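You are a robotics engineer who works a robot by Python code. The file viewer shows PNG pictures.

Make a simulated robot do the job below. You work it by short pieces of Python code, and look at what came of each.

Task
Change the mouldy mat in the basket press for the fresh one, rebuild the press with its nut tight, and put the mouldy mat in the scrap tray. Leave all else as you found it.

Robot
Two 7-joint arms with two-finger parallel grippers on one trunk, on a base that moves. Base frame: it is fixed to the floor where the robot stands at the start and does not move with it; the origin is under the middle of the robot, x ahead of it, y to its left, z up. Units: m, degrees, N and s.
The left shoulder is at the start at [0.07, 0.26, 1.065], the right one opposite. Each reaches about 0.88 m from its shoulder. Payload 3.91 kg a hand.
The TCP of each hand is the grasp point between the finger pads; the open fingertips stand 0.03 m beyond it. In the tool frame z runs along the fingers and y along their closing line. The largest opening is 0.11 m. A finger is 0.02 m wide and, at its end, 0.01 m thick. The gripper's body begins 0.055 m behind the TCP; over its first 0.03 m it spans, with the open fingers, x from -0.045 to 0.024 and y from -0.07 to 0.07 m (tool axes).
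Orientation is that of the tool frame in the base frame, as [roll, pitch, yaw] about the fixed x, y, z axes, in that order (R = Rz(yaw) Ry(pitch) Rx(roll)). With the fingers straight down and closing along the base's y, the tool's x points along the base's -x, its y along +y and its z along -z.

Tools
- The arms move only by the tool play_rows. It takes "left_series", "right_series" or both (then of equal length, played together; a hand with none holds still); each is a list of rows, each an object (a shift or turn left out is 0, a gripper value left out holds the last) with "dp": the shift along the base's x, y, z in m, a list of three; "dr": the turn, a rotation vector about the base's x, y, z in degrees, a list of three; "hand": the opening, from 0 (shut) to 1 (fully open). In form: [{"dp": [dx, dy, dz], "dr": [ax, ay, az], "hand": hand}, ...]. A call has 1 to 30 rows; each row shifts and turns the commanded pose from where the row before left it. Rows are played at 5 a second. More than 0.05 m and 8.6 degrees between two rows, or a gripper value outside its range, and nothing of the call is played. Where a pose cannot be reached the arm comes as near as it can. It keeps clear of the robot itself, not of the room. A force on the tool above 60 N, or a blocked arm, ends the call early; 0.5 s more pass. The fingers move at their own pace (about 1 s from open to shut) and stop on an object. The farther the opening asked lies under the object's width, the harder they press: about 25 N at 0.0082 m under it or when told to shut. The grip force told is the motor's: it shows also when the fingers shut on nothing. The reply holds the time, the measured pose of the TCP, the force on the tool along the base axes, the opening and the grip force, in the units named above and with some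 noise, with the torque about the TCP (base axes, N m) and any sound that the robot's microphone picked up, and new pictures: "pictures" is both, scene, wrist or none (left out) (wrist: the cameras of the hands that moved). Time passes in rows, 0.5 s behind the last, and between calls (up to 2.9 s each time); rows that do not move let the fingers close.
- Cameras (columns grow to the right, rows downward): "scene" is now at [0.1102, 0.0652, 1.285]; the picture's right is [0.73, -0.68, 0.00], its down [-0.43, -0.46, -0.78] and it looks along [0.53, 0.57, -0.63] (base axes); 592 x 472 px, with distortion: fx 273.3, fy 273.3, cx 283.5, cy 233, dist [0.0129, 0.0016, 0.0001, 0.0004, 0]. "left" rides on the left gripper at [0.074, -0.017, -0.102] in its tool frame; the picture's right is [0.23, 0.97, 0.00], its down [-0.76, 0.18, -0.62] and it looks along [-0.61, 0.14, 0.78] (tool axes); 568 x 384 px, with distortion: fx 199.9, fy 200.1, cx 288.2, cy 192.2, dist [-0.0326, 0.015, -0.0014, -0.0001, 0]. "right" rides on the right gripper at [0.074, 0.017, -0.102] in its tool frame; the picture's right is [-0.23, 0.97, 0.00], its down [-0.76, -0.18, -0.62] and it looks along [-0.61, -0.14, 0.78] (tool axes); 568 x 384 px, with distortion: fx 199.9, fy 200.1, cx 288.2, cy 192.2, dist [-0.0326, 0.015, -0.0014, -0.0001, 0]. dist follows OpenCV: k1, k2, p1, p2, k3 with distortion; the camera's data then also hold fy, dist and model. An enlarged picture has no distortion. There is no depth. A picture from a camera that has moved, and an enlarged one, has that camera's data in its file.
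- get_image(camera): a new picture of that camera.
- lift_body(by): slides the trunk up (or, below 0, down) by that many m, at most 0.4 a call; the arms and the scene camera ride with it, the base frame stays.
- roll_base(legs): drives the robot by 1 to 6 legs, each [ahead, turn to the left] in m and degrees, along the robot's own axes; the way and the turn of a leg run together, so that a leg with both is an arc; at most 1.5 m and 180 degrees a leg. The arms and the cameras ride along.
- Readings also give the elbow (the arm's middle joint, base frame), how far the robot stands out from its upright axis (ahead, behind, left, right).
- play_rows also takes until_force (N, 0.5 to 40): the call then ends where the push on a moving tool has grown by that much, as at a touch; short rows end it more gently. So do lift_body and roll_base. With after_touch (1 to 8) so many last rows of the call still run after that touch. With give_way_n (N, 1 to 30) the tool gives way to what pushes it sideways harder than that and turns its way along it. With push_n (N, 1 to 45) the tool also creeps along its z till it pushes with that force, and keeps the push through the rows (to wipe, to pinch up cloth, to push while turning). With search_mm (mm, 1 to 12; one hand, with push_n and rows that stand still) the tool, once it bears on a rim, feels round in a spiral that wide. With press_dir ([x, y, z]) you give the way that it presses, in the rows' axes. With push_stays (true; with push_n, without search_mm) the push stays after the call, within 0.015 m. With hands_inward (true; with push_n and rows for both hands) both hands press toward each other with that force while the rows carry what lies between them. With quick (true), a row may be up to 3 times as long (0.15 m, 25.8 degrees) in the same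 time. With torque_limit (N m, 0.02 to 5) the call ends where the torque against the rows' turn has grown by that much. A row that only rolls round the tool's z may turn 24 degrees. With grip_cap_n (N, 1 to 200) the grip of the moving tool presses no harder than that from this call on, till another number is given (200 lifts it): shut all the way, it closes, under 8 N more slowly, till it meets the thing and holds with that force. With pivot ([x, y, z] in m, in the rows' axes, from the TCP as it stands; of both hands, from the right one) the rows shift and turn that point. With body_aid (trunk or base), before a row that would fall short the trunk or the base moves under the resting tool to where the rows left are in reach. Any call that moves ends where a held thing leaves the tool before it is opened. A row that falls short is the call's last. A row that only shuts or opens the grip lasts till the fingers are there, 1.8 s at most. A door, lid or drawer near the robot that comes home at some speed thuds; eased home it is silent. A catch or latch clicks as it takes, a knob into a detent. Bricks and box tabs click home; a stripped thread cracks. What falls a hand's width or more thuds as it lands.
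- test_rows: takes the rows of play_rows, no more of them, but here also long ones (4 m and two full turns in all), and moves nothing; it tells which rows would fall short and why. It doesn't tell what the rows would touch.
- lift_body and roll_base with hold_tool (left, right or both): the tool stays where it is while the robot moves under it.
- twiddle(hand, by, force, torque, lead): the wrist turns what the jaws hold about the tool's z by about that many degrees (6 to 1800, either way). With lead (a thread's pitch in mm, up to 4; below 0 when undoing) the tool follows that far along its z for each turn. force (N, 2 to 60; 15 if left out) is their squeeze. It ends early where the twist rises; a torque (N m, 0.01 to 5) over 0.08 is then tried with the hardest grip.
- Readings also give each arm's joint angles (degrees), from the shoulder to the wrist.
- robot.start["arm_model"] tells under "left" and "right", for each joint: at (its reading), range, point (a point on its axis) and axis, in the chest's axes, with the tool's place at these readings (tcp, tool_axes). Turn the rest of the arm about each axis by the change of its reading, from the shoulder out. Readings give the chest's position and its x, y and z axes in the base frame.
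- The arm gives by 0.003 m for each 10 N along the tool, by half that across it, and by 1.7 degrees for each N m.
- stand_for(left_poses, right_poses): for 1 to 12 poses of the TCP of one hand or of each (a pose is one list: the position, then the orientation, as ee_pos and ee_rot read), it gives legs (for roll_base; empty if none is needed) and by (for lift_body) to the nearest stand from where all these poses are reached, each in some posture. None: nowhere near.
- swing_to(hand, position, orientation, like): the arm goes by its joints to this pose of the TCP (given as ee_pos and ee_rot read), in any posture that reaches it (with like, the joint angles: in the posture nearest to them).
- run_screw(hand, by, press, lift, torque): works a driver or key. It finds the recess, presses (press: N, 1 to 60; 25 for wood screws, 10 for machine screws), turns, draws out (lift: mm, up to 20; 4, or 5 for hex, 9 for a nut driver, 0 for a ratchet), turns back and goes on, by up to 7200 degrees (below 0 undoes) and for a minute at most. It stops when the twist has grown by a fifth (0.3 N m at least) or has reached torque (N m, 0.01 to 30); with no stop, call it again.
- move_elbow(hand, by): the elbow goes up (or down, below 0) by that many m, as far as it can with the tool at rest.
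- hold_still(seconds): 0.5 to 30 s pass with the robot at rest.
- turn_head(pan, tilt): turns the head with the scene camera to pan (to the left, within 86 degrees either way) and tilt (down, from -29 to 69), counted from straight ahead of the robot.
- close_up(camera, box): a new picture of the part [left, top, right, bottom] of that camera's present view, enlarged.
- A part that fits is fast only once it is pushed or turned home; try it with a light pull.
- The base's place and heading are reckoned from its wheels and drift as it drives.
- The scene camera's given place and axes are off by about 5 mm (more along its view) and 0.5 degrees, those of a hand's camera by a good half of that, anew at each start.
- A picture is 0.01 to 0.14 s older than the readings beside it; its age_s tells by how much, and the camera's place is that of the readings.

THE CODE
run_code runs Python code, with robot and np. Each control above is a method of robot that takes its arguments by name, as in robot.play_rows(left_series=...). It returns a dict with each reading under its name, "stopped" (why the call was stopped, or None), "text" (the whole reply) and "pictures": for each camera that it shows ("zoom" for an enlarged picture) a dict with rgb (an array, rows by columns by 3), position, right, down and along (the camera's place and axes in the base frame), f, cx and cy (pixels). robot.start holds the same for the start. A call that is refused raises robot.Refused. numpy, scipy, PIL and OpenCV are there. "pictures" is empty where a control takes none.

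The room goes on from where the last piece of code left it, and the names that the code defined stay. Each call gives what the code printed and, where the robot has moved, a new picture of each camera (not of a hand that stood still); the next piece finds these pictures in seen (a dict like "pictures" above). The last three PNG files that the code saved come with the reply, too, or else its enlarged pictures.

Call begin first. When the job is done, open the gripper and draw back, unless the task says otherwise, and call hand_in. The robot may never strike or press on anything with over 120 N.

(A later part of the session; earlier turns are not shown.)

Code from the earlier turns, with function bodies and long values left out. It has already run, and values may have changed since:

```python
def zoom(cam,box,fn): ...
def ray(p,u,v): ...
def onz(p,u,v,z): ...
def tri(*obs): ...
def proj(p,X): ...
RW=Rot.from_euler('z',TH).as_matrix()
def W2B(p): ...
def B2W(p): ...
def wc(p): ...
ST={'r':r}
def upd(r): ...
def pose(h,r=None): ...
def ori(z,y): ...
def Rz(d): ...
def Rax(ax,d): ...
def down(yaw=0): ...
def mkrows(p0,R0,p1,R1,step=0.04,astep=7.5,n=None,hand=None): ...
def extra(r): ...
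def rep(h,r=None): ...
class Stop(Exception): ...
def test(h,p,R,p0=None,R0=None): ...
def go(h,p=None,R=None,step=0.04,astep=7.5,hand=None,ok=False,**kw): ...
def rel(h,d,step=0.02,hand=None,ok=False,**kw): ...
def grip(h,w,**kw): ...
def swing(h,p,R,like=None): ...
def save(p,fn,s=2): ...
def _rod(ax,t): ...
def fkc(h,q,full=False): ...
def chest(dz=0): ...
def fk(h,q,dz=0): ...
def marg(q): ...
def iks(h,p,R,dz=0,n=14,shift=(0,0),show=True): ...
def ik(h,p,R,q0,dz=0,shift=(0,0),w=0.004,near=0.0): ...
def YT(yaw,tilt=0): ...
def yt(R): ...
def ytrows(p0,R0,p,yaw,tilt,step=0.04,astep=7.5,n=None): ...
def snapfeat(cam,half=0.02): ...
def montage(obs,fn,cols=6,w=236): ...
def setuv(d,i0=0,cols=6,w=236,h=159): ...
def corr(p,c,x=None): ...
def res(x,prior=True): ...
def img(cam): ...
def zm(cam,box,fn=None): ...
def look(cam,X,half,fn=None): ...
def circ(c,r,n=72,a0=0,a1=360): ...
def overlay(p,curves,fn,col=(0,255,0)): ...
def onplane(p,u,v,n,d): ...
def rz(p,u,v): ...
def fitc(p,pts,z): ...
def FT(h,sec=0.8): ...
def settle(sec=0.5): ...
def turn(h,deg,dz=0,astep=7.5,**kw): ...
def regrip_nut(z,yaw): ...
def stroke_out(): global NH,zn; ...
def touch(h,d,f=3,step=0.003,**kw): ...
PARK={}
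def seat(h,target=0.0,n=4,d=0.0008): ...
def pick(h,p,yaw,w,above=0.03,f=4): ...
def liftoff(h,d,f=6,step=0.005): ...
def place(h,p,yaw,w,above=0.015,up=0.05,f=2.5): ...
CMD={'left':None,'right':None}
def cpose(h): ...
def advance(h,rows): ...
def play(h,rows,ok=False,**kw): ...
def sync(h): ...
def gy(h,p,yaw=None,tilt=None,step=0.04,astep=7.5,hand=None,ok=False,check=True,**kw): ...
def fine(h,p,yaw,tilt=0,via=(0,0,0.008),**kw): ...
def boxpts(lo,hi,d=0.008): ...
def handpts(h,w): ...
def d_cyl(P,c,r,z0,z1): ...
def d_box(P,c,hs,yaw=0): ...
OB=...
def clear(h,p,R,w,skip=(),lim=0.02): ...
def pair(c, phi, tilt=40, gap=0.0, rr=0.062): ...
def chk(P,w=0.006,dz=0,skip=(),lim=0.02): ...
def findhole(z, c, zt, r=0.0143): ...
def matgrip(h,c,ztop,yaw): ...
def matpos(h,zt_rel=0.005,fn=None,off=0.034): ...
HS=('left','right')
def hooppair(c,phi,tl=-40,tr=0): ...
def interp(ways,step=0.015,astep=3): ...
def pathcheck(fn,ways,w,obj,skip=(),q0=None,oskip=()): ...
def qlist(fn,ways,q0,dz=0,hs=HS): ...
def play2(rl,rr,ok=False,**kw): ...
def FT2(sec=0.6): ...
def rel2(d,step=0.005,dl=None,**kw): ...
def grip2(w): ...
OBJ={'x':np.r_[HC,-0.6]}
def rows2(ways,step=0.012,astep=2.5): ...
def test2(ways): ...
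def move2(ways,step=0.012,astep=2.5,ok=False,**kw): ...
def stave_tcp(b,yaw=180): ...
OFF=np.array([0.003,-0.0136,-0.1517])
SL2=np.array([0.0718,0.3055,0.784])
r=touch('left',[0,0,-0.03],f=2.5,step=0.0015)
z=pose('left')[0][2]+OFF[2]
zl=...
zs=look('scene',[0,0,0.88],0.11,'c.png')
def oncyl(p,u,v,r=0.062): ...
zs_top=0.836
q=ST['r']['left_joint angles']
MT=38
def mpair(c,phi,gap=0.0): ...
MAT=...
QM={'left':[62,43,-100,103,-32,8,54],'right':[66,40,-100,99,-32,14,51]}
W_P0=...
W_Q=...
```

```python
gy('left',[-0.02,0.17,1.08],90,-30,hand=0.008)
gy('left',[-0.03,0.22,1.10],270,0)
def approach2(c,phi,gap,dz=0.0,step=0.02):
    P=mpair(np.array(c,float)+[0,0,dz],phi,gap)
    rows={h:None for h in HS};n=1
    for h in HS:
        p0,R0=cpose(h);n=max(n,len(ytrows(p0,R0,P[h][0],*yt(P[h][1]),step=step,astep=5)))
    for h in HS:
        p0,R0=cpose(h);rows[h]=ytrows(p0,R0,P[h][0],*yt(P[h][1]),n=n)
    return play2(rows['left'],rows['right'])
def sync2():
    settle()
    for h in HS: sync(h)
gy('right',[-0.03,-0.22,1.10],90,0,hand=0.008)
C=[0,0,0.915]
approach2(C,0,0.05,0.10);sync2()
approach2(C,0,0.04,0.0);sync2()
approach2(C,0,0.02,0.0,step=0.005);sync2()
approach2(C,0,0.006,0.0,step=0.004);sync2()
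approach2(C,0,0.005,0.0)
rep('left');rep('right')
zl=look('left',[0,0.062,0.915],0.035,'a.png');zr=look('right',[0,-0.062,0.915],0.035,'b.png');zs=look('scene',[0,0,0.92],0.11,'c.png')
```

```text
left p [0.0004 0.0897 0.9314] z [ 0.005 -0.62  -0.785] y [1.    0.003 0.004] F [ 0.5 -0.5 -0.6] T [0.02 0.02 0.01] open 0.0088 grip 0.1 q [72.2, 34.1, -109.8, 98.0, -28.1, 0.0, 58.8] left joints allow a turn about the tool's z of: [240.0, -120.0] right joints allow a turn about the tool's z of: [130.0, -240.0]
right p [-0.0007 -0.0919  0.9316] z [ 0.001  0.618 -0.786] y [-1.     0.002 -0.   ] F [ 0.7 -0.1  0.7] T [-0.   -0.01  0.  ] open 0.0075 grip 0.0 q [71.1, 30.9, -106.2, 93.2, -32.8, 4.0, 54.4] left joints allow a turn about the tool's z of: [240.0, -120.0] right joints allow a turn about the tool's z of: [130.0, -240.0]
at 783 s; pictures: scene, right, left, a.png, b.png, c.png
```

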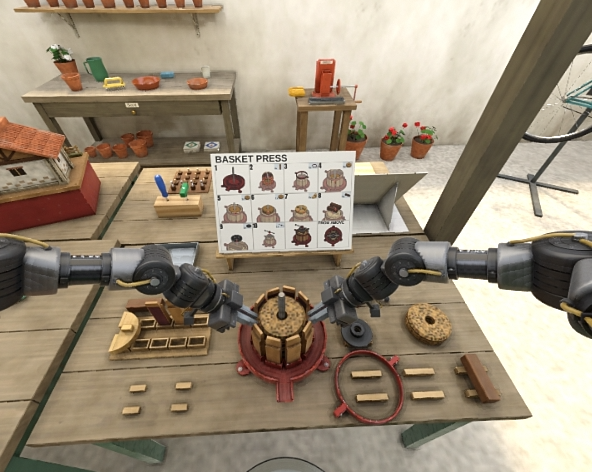

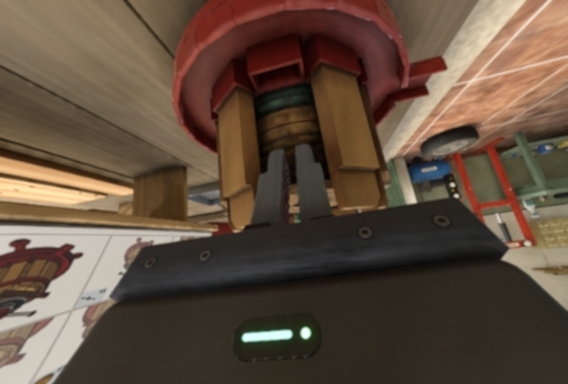

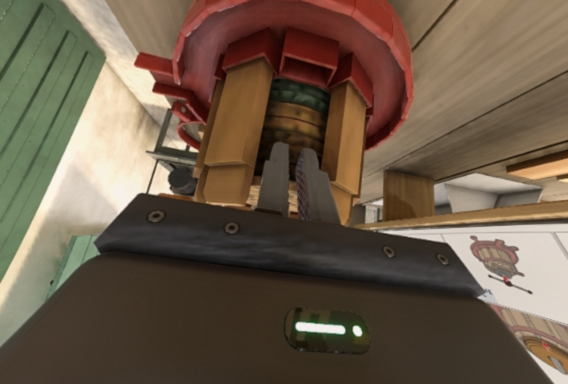

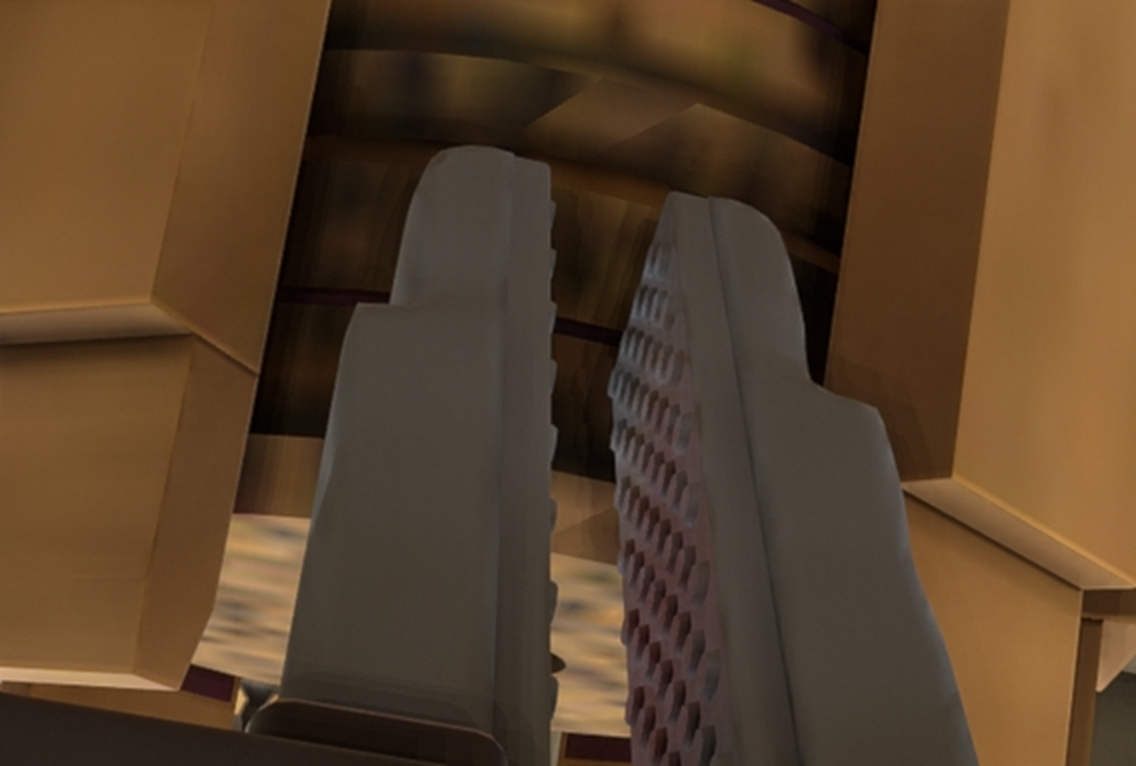

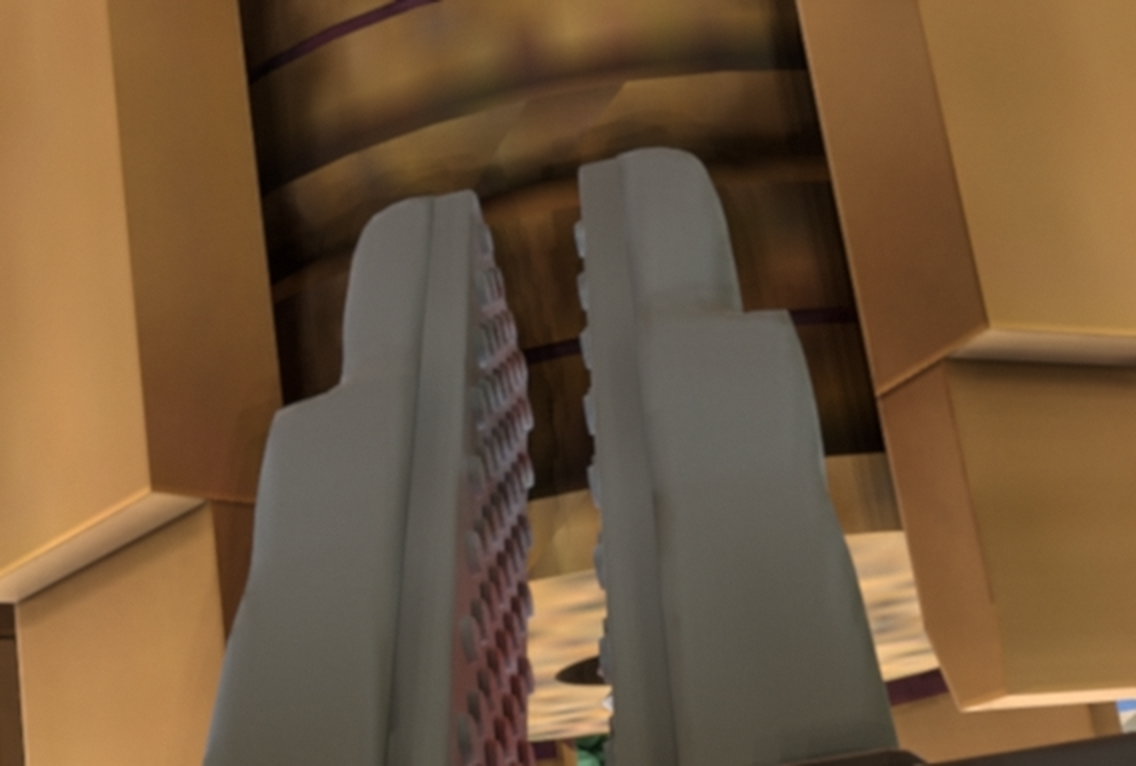

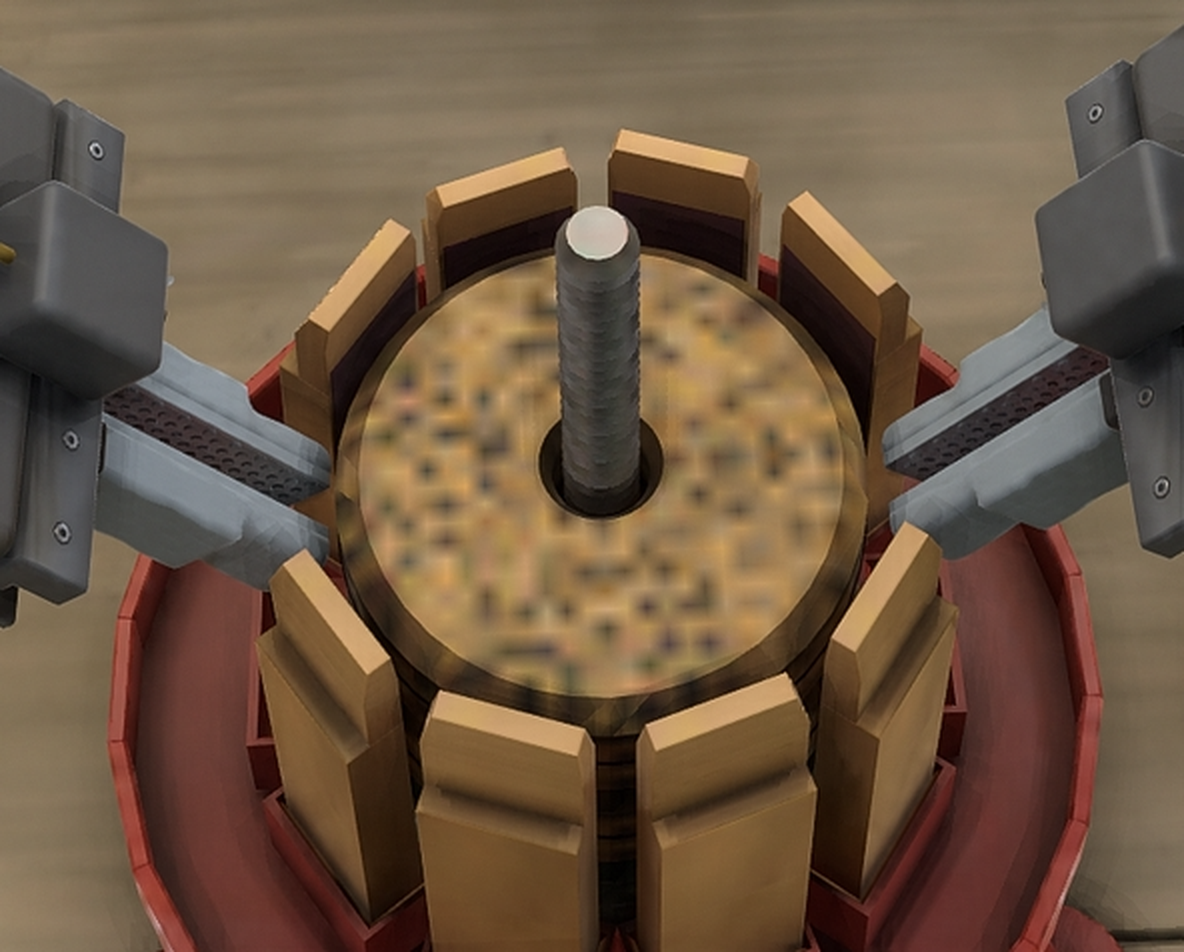

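```python
def sq(F,phi):
    d=Rz(phi)@np.array([0,1,0.]);return F[0]@d,-F[1]@d
def squeeze(target=18,maxd=0.016,verbose=True):
    phi=OBJ['x'][3];d=Rz(phi)@np.array([0,1,0.]);tot=0
    while True:
        F=FT2(.5);fl,fr=sq(F,phi);m=(fl+fr)/2
        if verbose: print('  %.1f mm'%(tot*1000),F)
        if m>=target-1: break
        if tot>maxd: raise Stop('no squeeze')
        s=0.0015 if m<2 else min(0.002,max(0.0004,(target-m)*0.00018))
        rel2(d*s,dl=-d*s);tot+=s
    return tot
def unsqueeze(dist=0.012):
    phi=OBJ['x'][3];d=Rz(phi)@np.array([0,1,0.]);rel2(-d*dist,dl=d*dist,step=0.0015)
OBJ['x']=np.array([0,0,0.915,0.])
rel2([0,0.0035,0],dl=[0,-0.001,0])
squeeze(18)
rep('left');rep('right')
move2([[0,0,0.925,0]],step=0.002);print(FT2(1.5));rep('left');rep('right')
zl=look('left',[0,0.062,0.925],0.035,'a.png');zr=look('right',[0,-0.062,0.925],0.035,'b.png');zs=look('scene',[0,0,0.92],0.11,'c.png')
```

```text
0.0 mm [array([ 0.7, -0.1, -0.2]), array([-0. ,  0.2,  0. ])]
  1.5 mm [array([-0.4,  3.2,  0.4]), array([-0.5,  0.4, -0.6])]
  3.0 mm [array([ 0.3,  5.6, -1. ]), array([-0.4, -3.8,  0.2])]
  5.0 mm [array([ 1.5,  8.7, -0.6]), array([-1.5, -9.3,  0. ])]
  6.6 mm [array([-0.9, 11.3,  0.8]), array([  0.6, -12.6,   0.1])]
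  7.7 mm [array([-0.8, 14.1, -0.7]), array([  0.8, -15.3,   0.1])]
  8.3 mm [array([-0.8, 16.1, -0.1]), array([ -0.4, -15.6,  -0.1])]
  8.7 mm [array([-1.3, 16.5,  0.2]), array([ -0.8, -16.3,   0.8])]
  9.1 mm [array([-0.1, 17.3,  0.3]), array([  0.5, -17.9,   0.9])]
left p [0.0005 0.0867 0.9313] z [ 0.003 -0.603 -0.798] y [ 1.     0.005 -0.   ] F [-0.1 17.3  0.3] T [ 0.34  0.04 -0.01] open 0.0096 grip 2.4 q [72.5, 33.1, -109.6, 97.6, -29.3, -0.7, 59.8]
right p [-0.001  -0.0873  0.9304] z [ 0.001  0.6   -0.8  ] y [-1.     0.004  0.001] F [  0.5 -17.9   0.9] T [-0.3  -0.02 -0.02] open 0.0084 grip 2.1 q [71.3, 29.7, -106.1, 93.0, -34.1, 3.0, 55.3]
[array([ 0.3, 16.1, -0.5]), array([ -1. , -16.2,  -0.3])]
left p [-0.0001  0.087   0.9406] z [ 0.003 -0.603 -0.798] y [ 1.     0.005 -0.   ] F [ 0.3 16.1 -0.5] T [0.32 0.01 0.02] open 0.0096 grip 1.8 q [73.3, 33.6, -109.1, 99.0, -30.1, -0.9, 60.6]
right p [ 0.0007 -0.0867  0.9399] z [ 0.001  0.6   -0.8  ] y [-1.     0.004  0.001] F [ -1.  -16.2  -0.3] T [-0.28  0.02 -0.01] open 0.0083 grip 2.3 q [72.3, 30.1, -105.6, 94.2, -34.9, 2.9, 56.3]
at 795 s; pictures: scene, right, left, a.png, b.png, c.png
```

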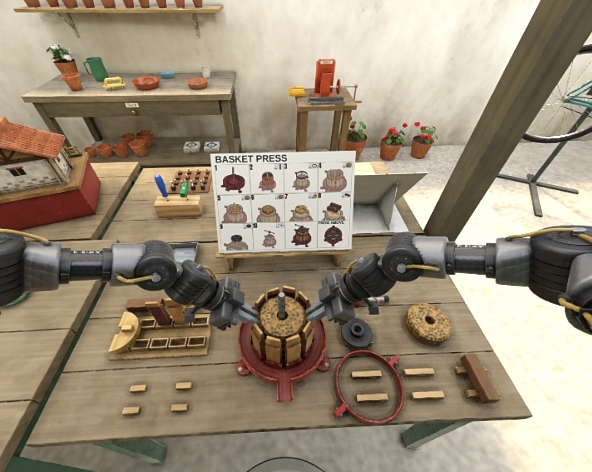

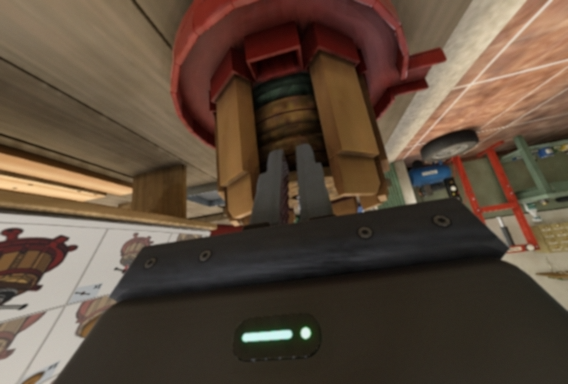

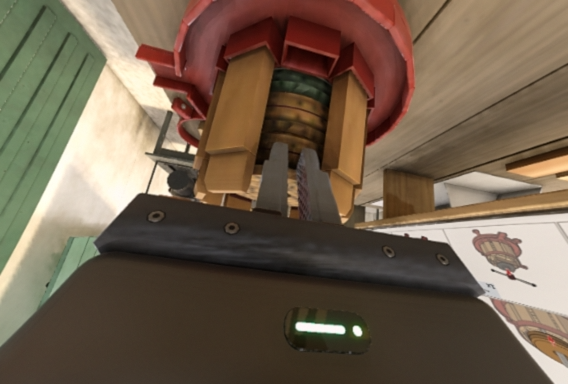

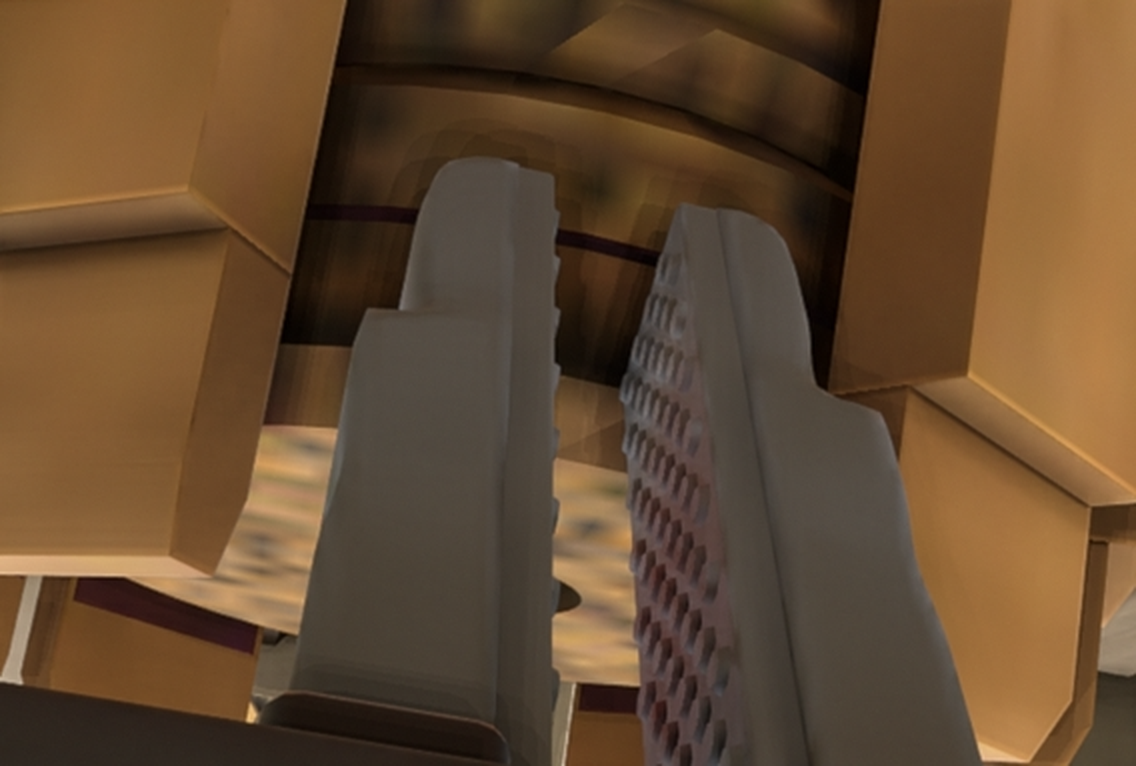

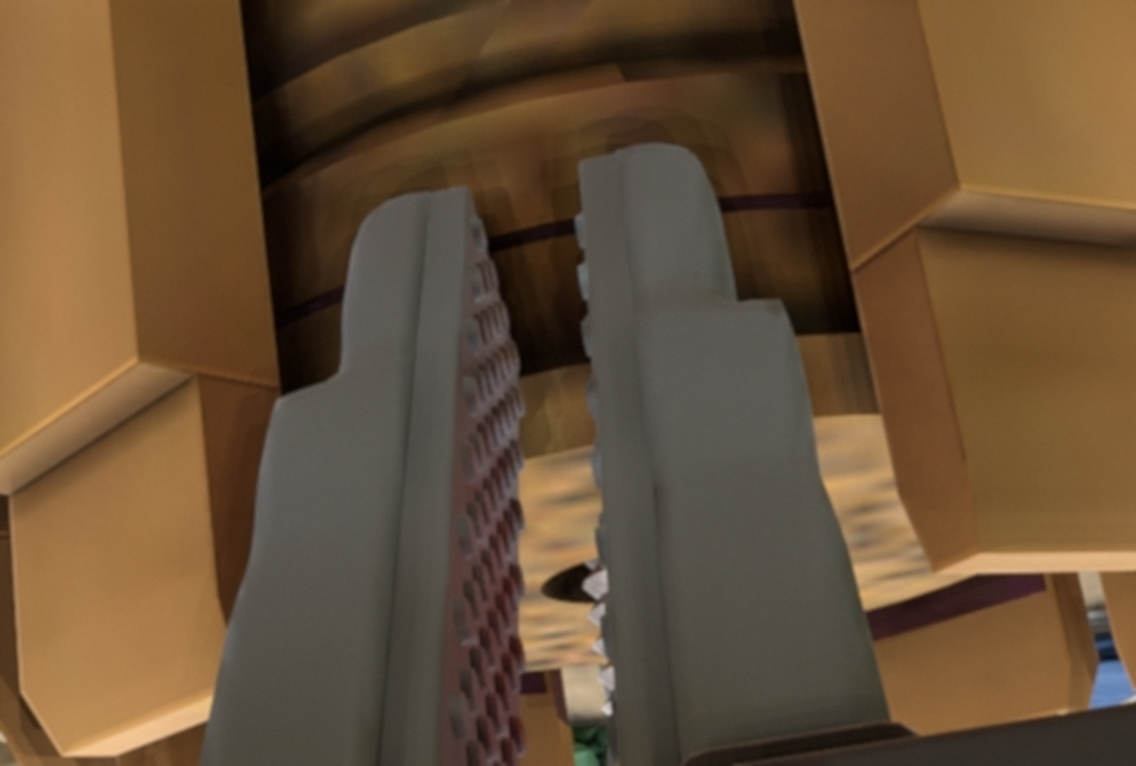

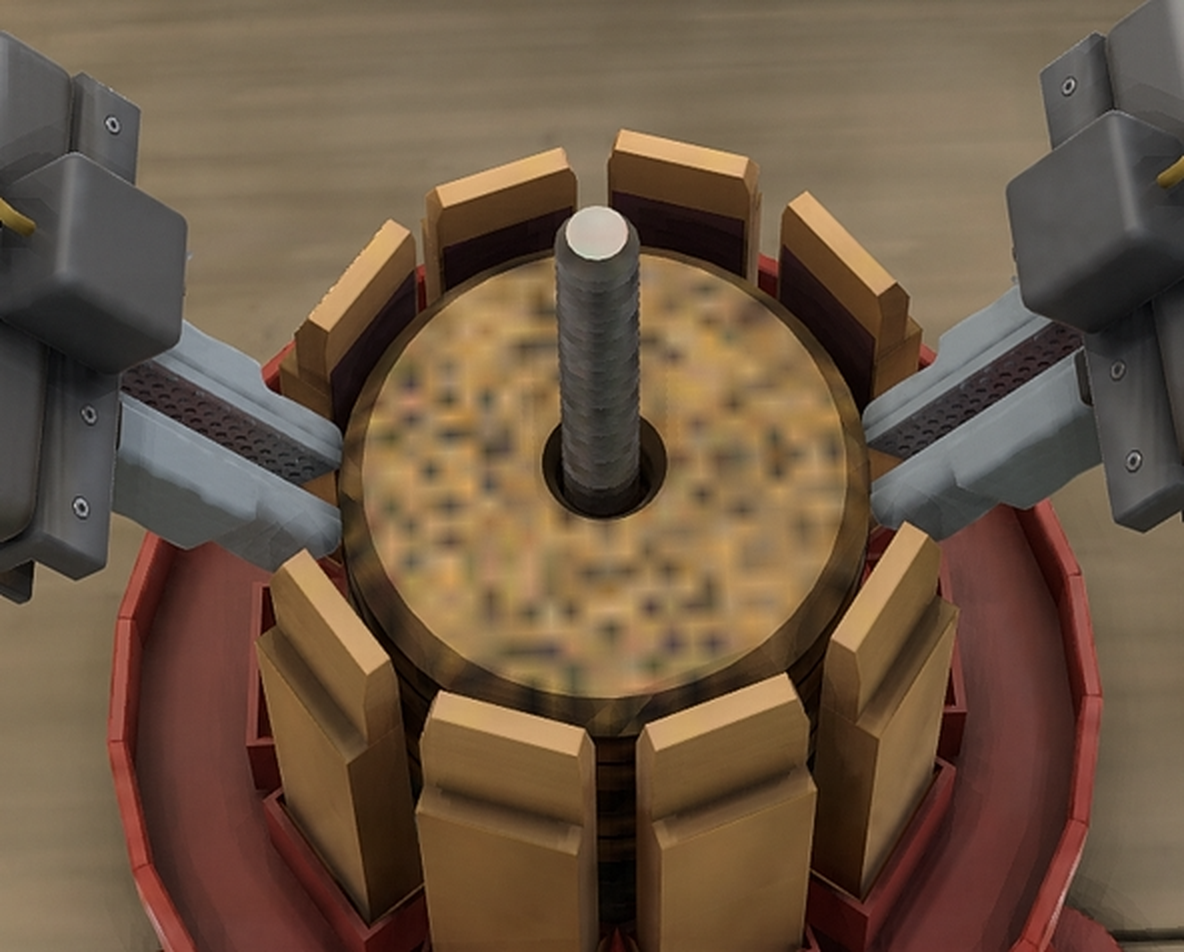

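```python
for i in range(5):
    move2([[0,0,0.925-0.002*(i+1),0]],step=0.002);r=ST['r']
    print([(RW.T@np.array(r[h+'_contact_force'])).round(1) for h in HS],FT2(.5),pose('left')[0],pose('right')[0])
```

```text
[array([ 0.1, 16.8,  0.7]), array([ -0.1, -16.5,  -0.2])] [array([-0.8, 16.6, -0.5]), array([ -0.1, -17.6,   0.6])] [-0.0006  0.087   0.9391] [ 0.0015 -0.0869  0.9385]
[array([-0.9, 17.4,  0.2]), array([ -0.7, -17.7,   0.6])] [array([ 0.6, 18.1,  0.5]), array([  0.1, -16.7,   0.9])] [-0.0009  0.0862  0.9368] [ 0.0003 -0.0872  0.9356]
[array([ 0.9, 18.4,  1. ]), array([  1.4, -17.5,   0.7])] [array([-0. , 18.8,  0.9]), array([  1.3, -17.7,   1.3])] [0.0009 0.0869 0.9367] [ 0.0001 -0.0868  0.936 ]
[array([-0.8, 16.7,  1. ]), array([  0.9, -16.9,   1.3])] [array([-0.9, 17.1,  0.1]), array([  0.8, -16.6,   1.2])] [0.0002 0.0864 0.9346] [-0.0002 -0.0866  0.9322]
[array([-0.1, 17.6,  0.7]), array([  0.5, -16.7,   1. ])] [array([ 0.2, 17.6,  0.3]), array([  1.2, -17.7,   0.8])] [-0.0003  0.0878  0.9319] [ 0.0005 -0.0873  0.931 ]
at 800 s; pictures: scene, right, left
```

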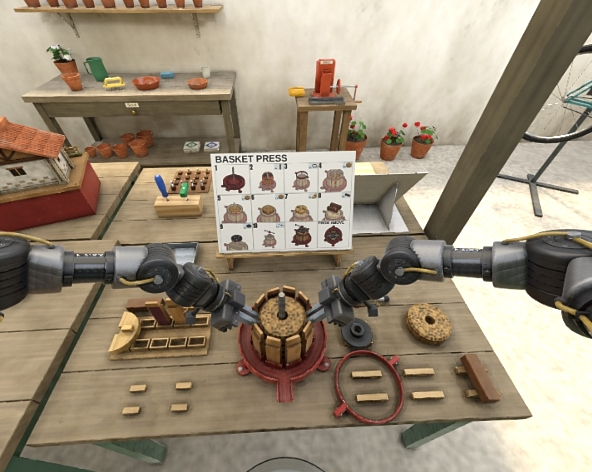

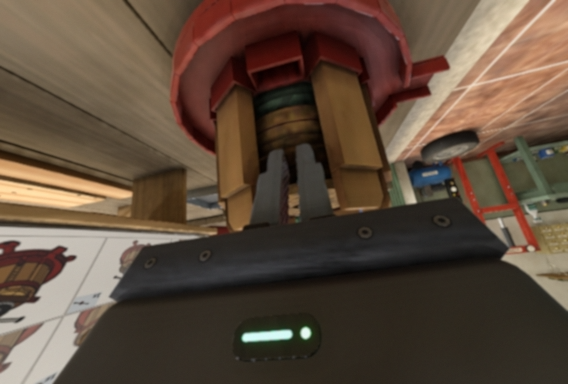

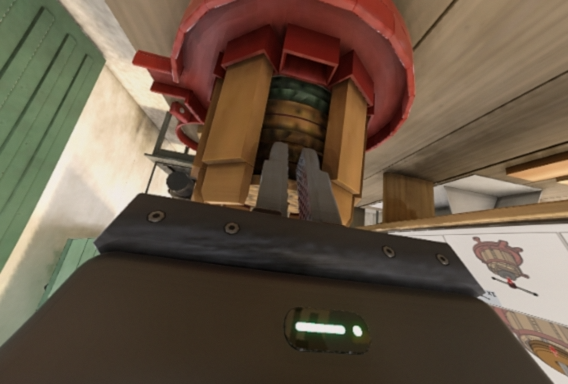

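```python
unsqueeze(0.02)
rel2([0,-0.03,0.06],dl=[0,0.03,0.06],step=0.015)
CMD['left']=CMD['right']=None
def gto(h,p,R,step=0.02,astep=6,hand=None,check=True,**kw):
    p0,R0=cpose(h);rows=mkrows(p0,R0,p,R,step,astep,hand=None if hand is None else hand/0.11)
    if check:
        t=robot.test_rows(**{h+'_series':mkrows(p0,R0,p,R,n=min(30,len(rows)))})
        if 'every row is in reach' not in t['text']: raise Stop(t['text'])
    return play(h,rows,**kw)
def padpose(h,c,phi,t,w,gap=0.0,rr=0.0615):
    s=1 if h=='left' else -1
    R=Rz(phi)@Rax([1,0,0],-s*t)@YT(180);d=Rz(phi)@np.array([0,s,0.])
    u=R[:,1]*np.sign(R[:,1]@d)
    return np.array(c,float)+d*(rr+gap)-0.03*R[:,2]-w/2*u,R
for t,w in((45,0.022),(35,0.026),(25,0.034)):
    P=padpose('right',[0,0,0.918],0,t,w);print(t,P[0],clear('right',*P,w),ik('right',*P,ST['r']['right_joint angles'][:6]+[-30]))
    P=padpose('right',[0,0,0.840],0,t,w);print('   low',clear('right',*P,w))
```

```text
45 [ 0.     -0.0749  0.947 ] [(0.014, 'fing', 'st4'), (0.014, 'fing', 'st6')] (array([ 57.5427,  32.1003, -82.5246,  91.6972, -45.3652,   3.174 , -44.9448]), np.float64(2.4689833824543994e-06))
   low [(0.002, 'body', 'st4'), (0.002, 'body', 'st6'), (0.014, 'fing', 'st4'), (0.014, 'fing', 'st6')]
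35 [ 0.     -0.0681  0.95  ] [(0.015, 'fing', 'st4'), (0.015, 'fing', 'st6')] (array([ 64.8178,  28.274 , -89.5839,  93.7314, -49.3025,  -3.3192, -36.3272]), np.float64(4.328451234619352e-06))
   low [(-0.0, 'body', 'st4'), (-0.0, 'body', 'st6'), (0.014, 'fing', 'st4'), (0.014, 'fing', 'st6')]
25 [ 0.     -0.0588  0.9524] [(0.008, 'body', 'spindle'), (0.013, 'fing', 'spindle'), (0.015, 'fing', 'st4'), (0.015, 'fing', 'st6')] (array([ 72.252 ,  22.1292, -97.5186,  93.8289, -53.4508,  -6.9014, -26.7347]), np.float64(7.5436119202513275e-06))
   low [(-0.007, 'body', 'st4'), (-0.001, 'body', 'st6'), (0.006, 'body', 'spindle'), (0.013, 'fing', 'spindle'), (0.014, 'fing', 'st4'), (0.014, 'fing', 'st6')]
at 805 s; pictures: scene, right, left
```

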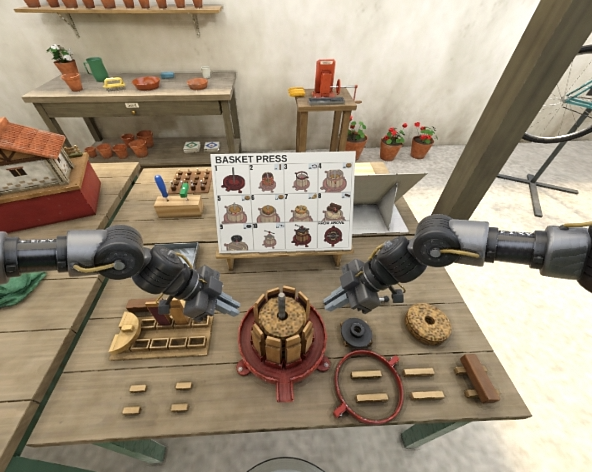

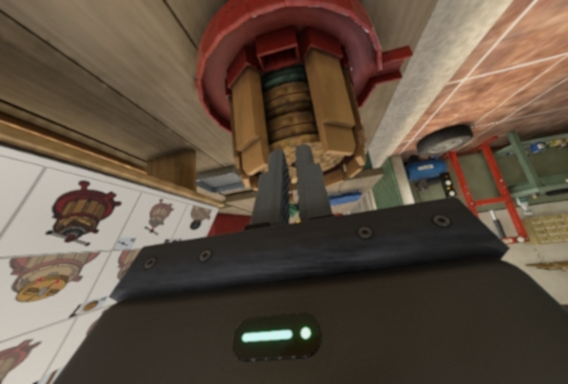

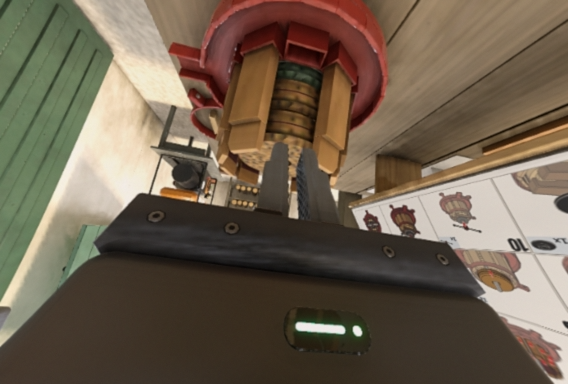

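```python
def fric_test(t,w,zc=0.920):
    h='right'
    P=padpose(h,[0,0,zc],0,t,w,gap=0.008)
    gto(h,P[0]+[0,-0.01,0.0],P[1],step=0.005,hand=w);settle();sync(h)
    gto(h,*P,step=0.004);settle();sync(h);gto(h,*P)
    F0=FT(h,1)[0];tot=0
    for i in range(16):
        rel(h,[0,0.0015,0]);tot+=0.0015;F,T=FT(h,.5)
        if -F[1]>7: break
    print(t,'in',tot,F.round(1),pose(h)[0],ST['r'][h+'_opening'],ST['r'][h+'_finger_force'])
    z=look(h,[0,-0.06,zc],0.03,'%s.png'%{45:'a',35:'b'}.get(t,'c'))
    for i in range(4):
        rel(h,[0,0,-0.001]);F,T=FT(h,.8);print('   down',F.round(1),pose(h)[0],ST['r'][h+'_opening'])
    rel(h,[0,-tot,0.004],step=0.003)
P=padpose('right',[0,0,0.92],0,45,0.028,gap=0.04)
gto('right',P[0]+[0,-0.03,0.06],P[1],hand=0.028)
gto('right',*P)
fric_test(45,0.028)
fric_test(35,0.032)
```

```text
45 in 0.016499999999999997 [ 1.  -8.4  0. ] [ 0.0004 -0.0675  0.9488] 0.0298 3.1
   down [-0.  -8.  -0.1] [ 0.0003 -0.0681  0.9484] 0.0298
   down [-0.7 -8.4  0.1] [ 0.0009 -0.0687  0.9482] 0.0298
   down [ 0.2 -9.2  0.2] [ 0.0012 -0.068   0.9461] 0.0298
   down [-0.4 -9.3  0. ] [ 0.0004 -0.068   0.9462] 0.0298
35 in 0.018 [ 0.5 -9.8  0.8] [-0.0007 -0.0612  0.9515] 0.0338 3.3
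   down [  0.1 -10.1   1.8] [-0.0005 -0.0605  0.952 ] 0.0338
   down [ -0.6 -12.4   2.4] [-0.0011 -0.0614  0.9524] 0.0342
   down [ -0.2 -10.6   2.1] [-0.0012 -0.0598  0.9504] 0.0342
   down [  0.6 -12.3   1.5] [-0.0007 -0.0615  0.9491] 0.0342
at 855 s; pictures: scene, right, a.png, b.png
```

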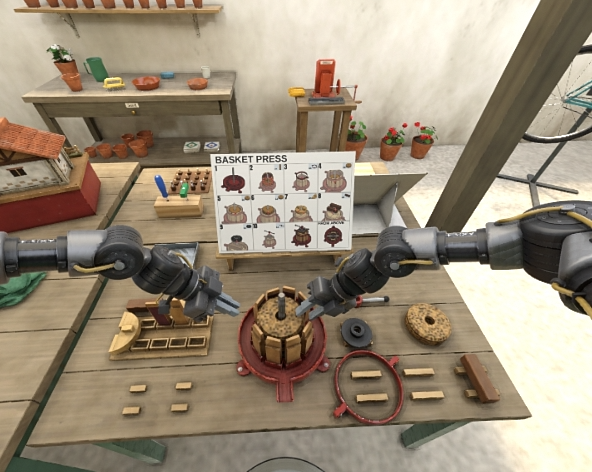

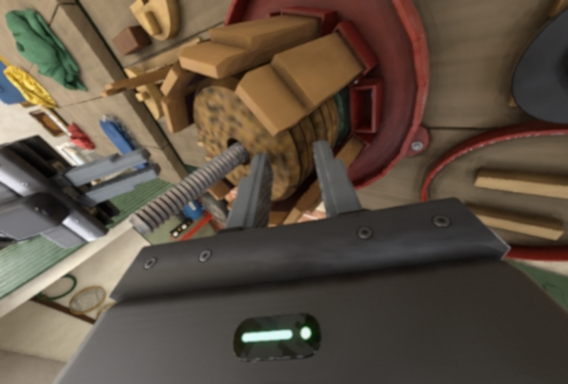

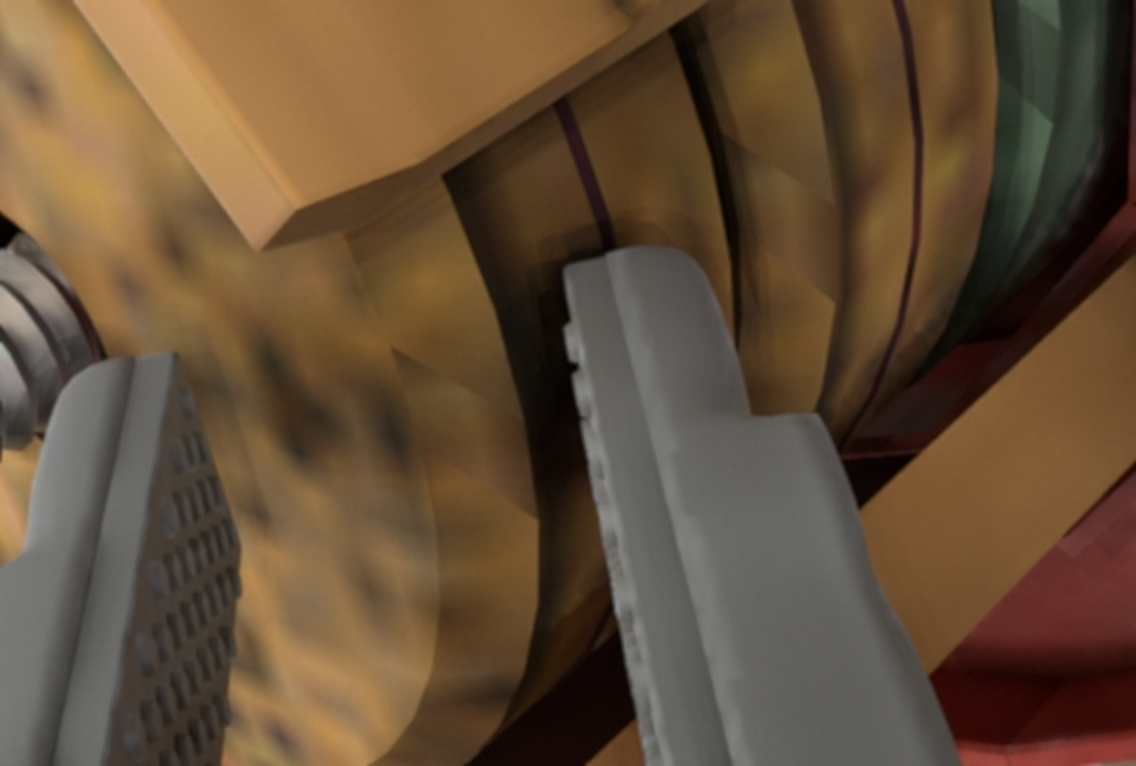

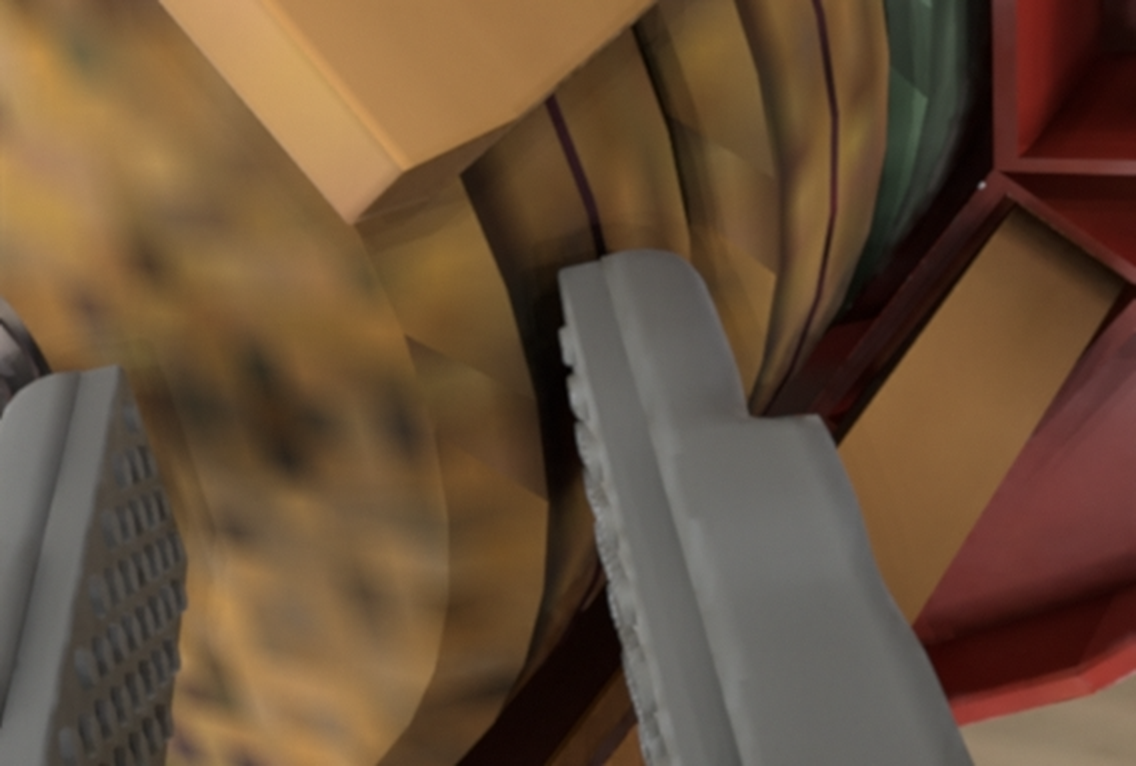

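```python
def fric_test(t,w,zc=0.921,N=10):
    h='right'
    P=padpose(h,[0,0,zc],0,t,w,gap=0.003)
    gto(h,P[0]+[0,-0.006,0.002],P[1],step=0.005,hand=w);settle();sync(h)
    gto(h,*P,step=0.004);settle();sync(h);gto(h,*P)
    tot=0
    for i in range(16):
        rel(h,[0,0.0015,0]);tot+=0.0015;F,T=FT(h,.5)
        if -F[1]>N: break
    print(t,'in',tot,F.round(1),pose(h)[0],ST['r'][h+'_opening'],ST['r'][h+'_finger_force'])
    z=look(h,[0,-0.045,zc],0.035,'%s.png'%{29:'a',24:'b'}.get(t,'c'))
    for i in range(4):
        rel(h,[0,0,-0.001]);F,T=FT(h,.8);print('   down',F.round(1),pose(h)[0],ST['r'][h+'_opening'])
    rel(h,[0,0,0.004],step=0.001);print('   back',FT(h,.8)[0].round(1))
    rel(h,[0,-tot,0],step=0.003)
fric_test(29,0.03)
fric_test(24,0.033)
```

```text
29 in 0.013499999999999998 [ -1.7 -10.5   0.3] [ 0.0006 -0.0584  0.9542] 0.0315 4.5
   down [ -0.1 -11.7   2.6] [ 0.0005 -0.0584  0.9542] 0.0314
   down [  0.2 -12.2   4.8] [ 0.0004 -0.0585  0.9542] 0.031
   down [ -0.6 -10.8   3.8] [ 0.0004 -0.0585  0.9542] 0.031
   down [  0.2 -11.1   4. ] [-0.0002 -0.0585  0.952 ] 0.0309
   back [  1.1 -10.2  -1.8]
24 in 0.014999999999999998 [ -1.4 -11.4   2.5] [-0.0003 -0.0532  0.9558] 0.0347 4.3
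   down [ -1.1 -11.5   2.7] [-0.0004 -0.053   0.9559] 0.0344
   down [ -0.6 -13.4   4.6] [-0.0004 -0.0531  0.9558] 0.0345
   down [ -0.5 -12.7   6. ] [-0.002  -0.0549  0.9539] 0.0343
   down [  0.1 -13.6   6.3] [-0.0006 -0.0537  0.9519] 0.0344
   back [-0.6 -9.1 -3.9]
at 895 s; pictures: scene, right, a.png, b.png
```

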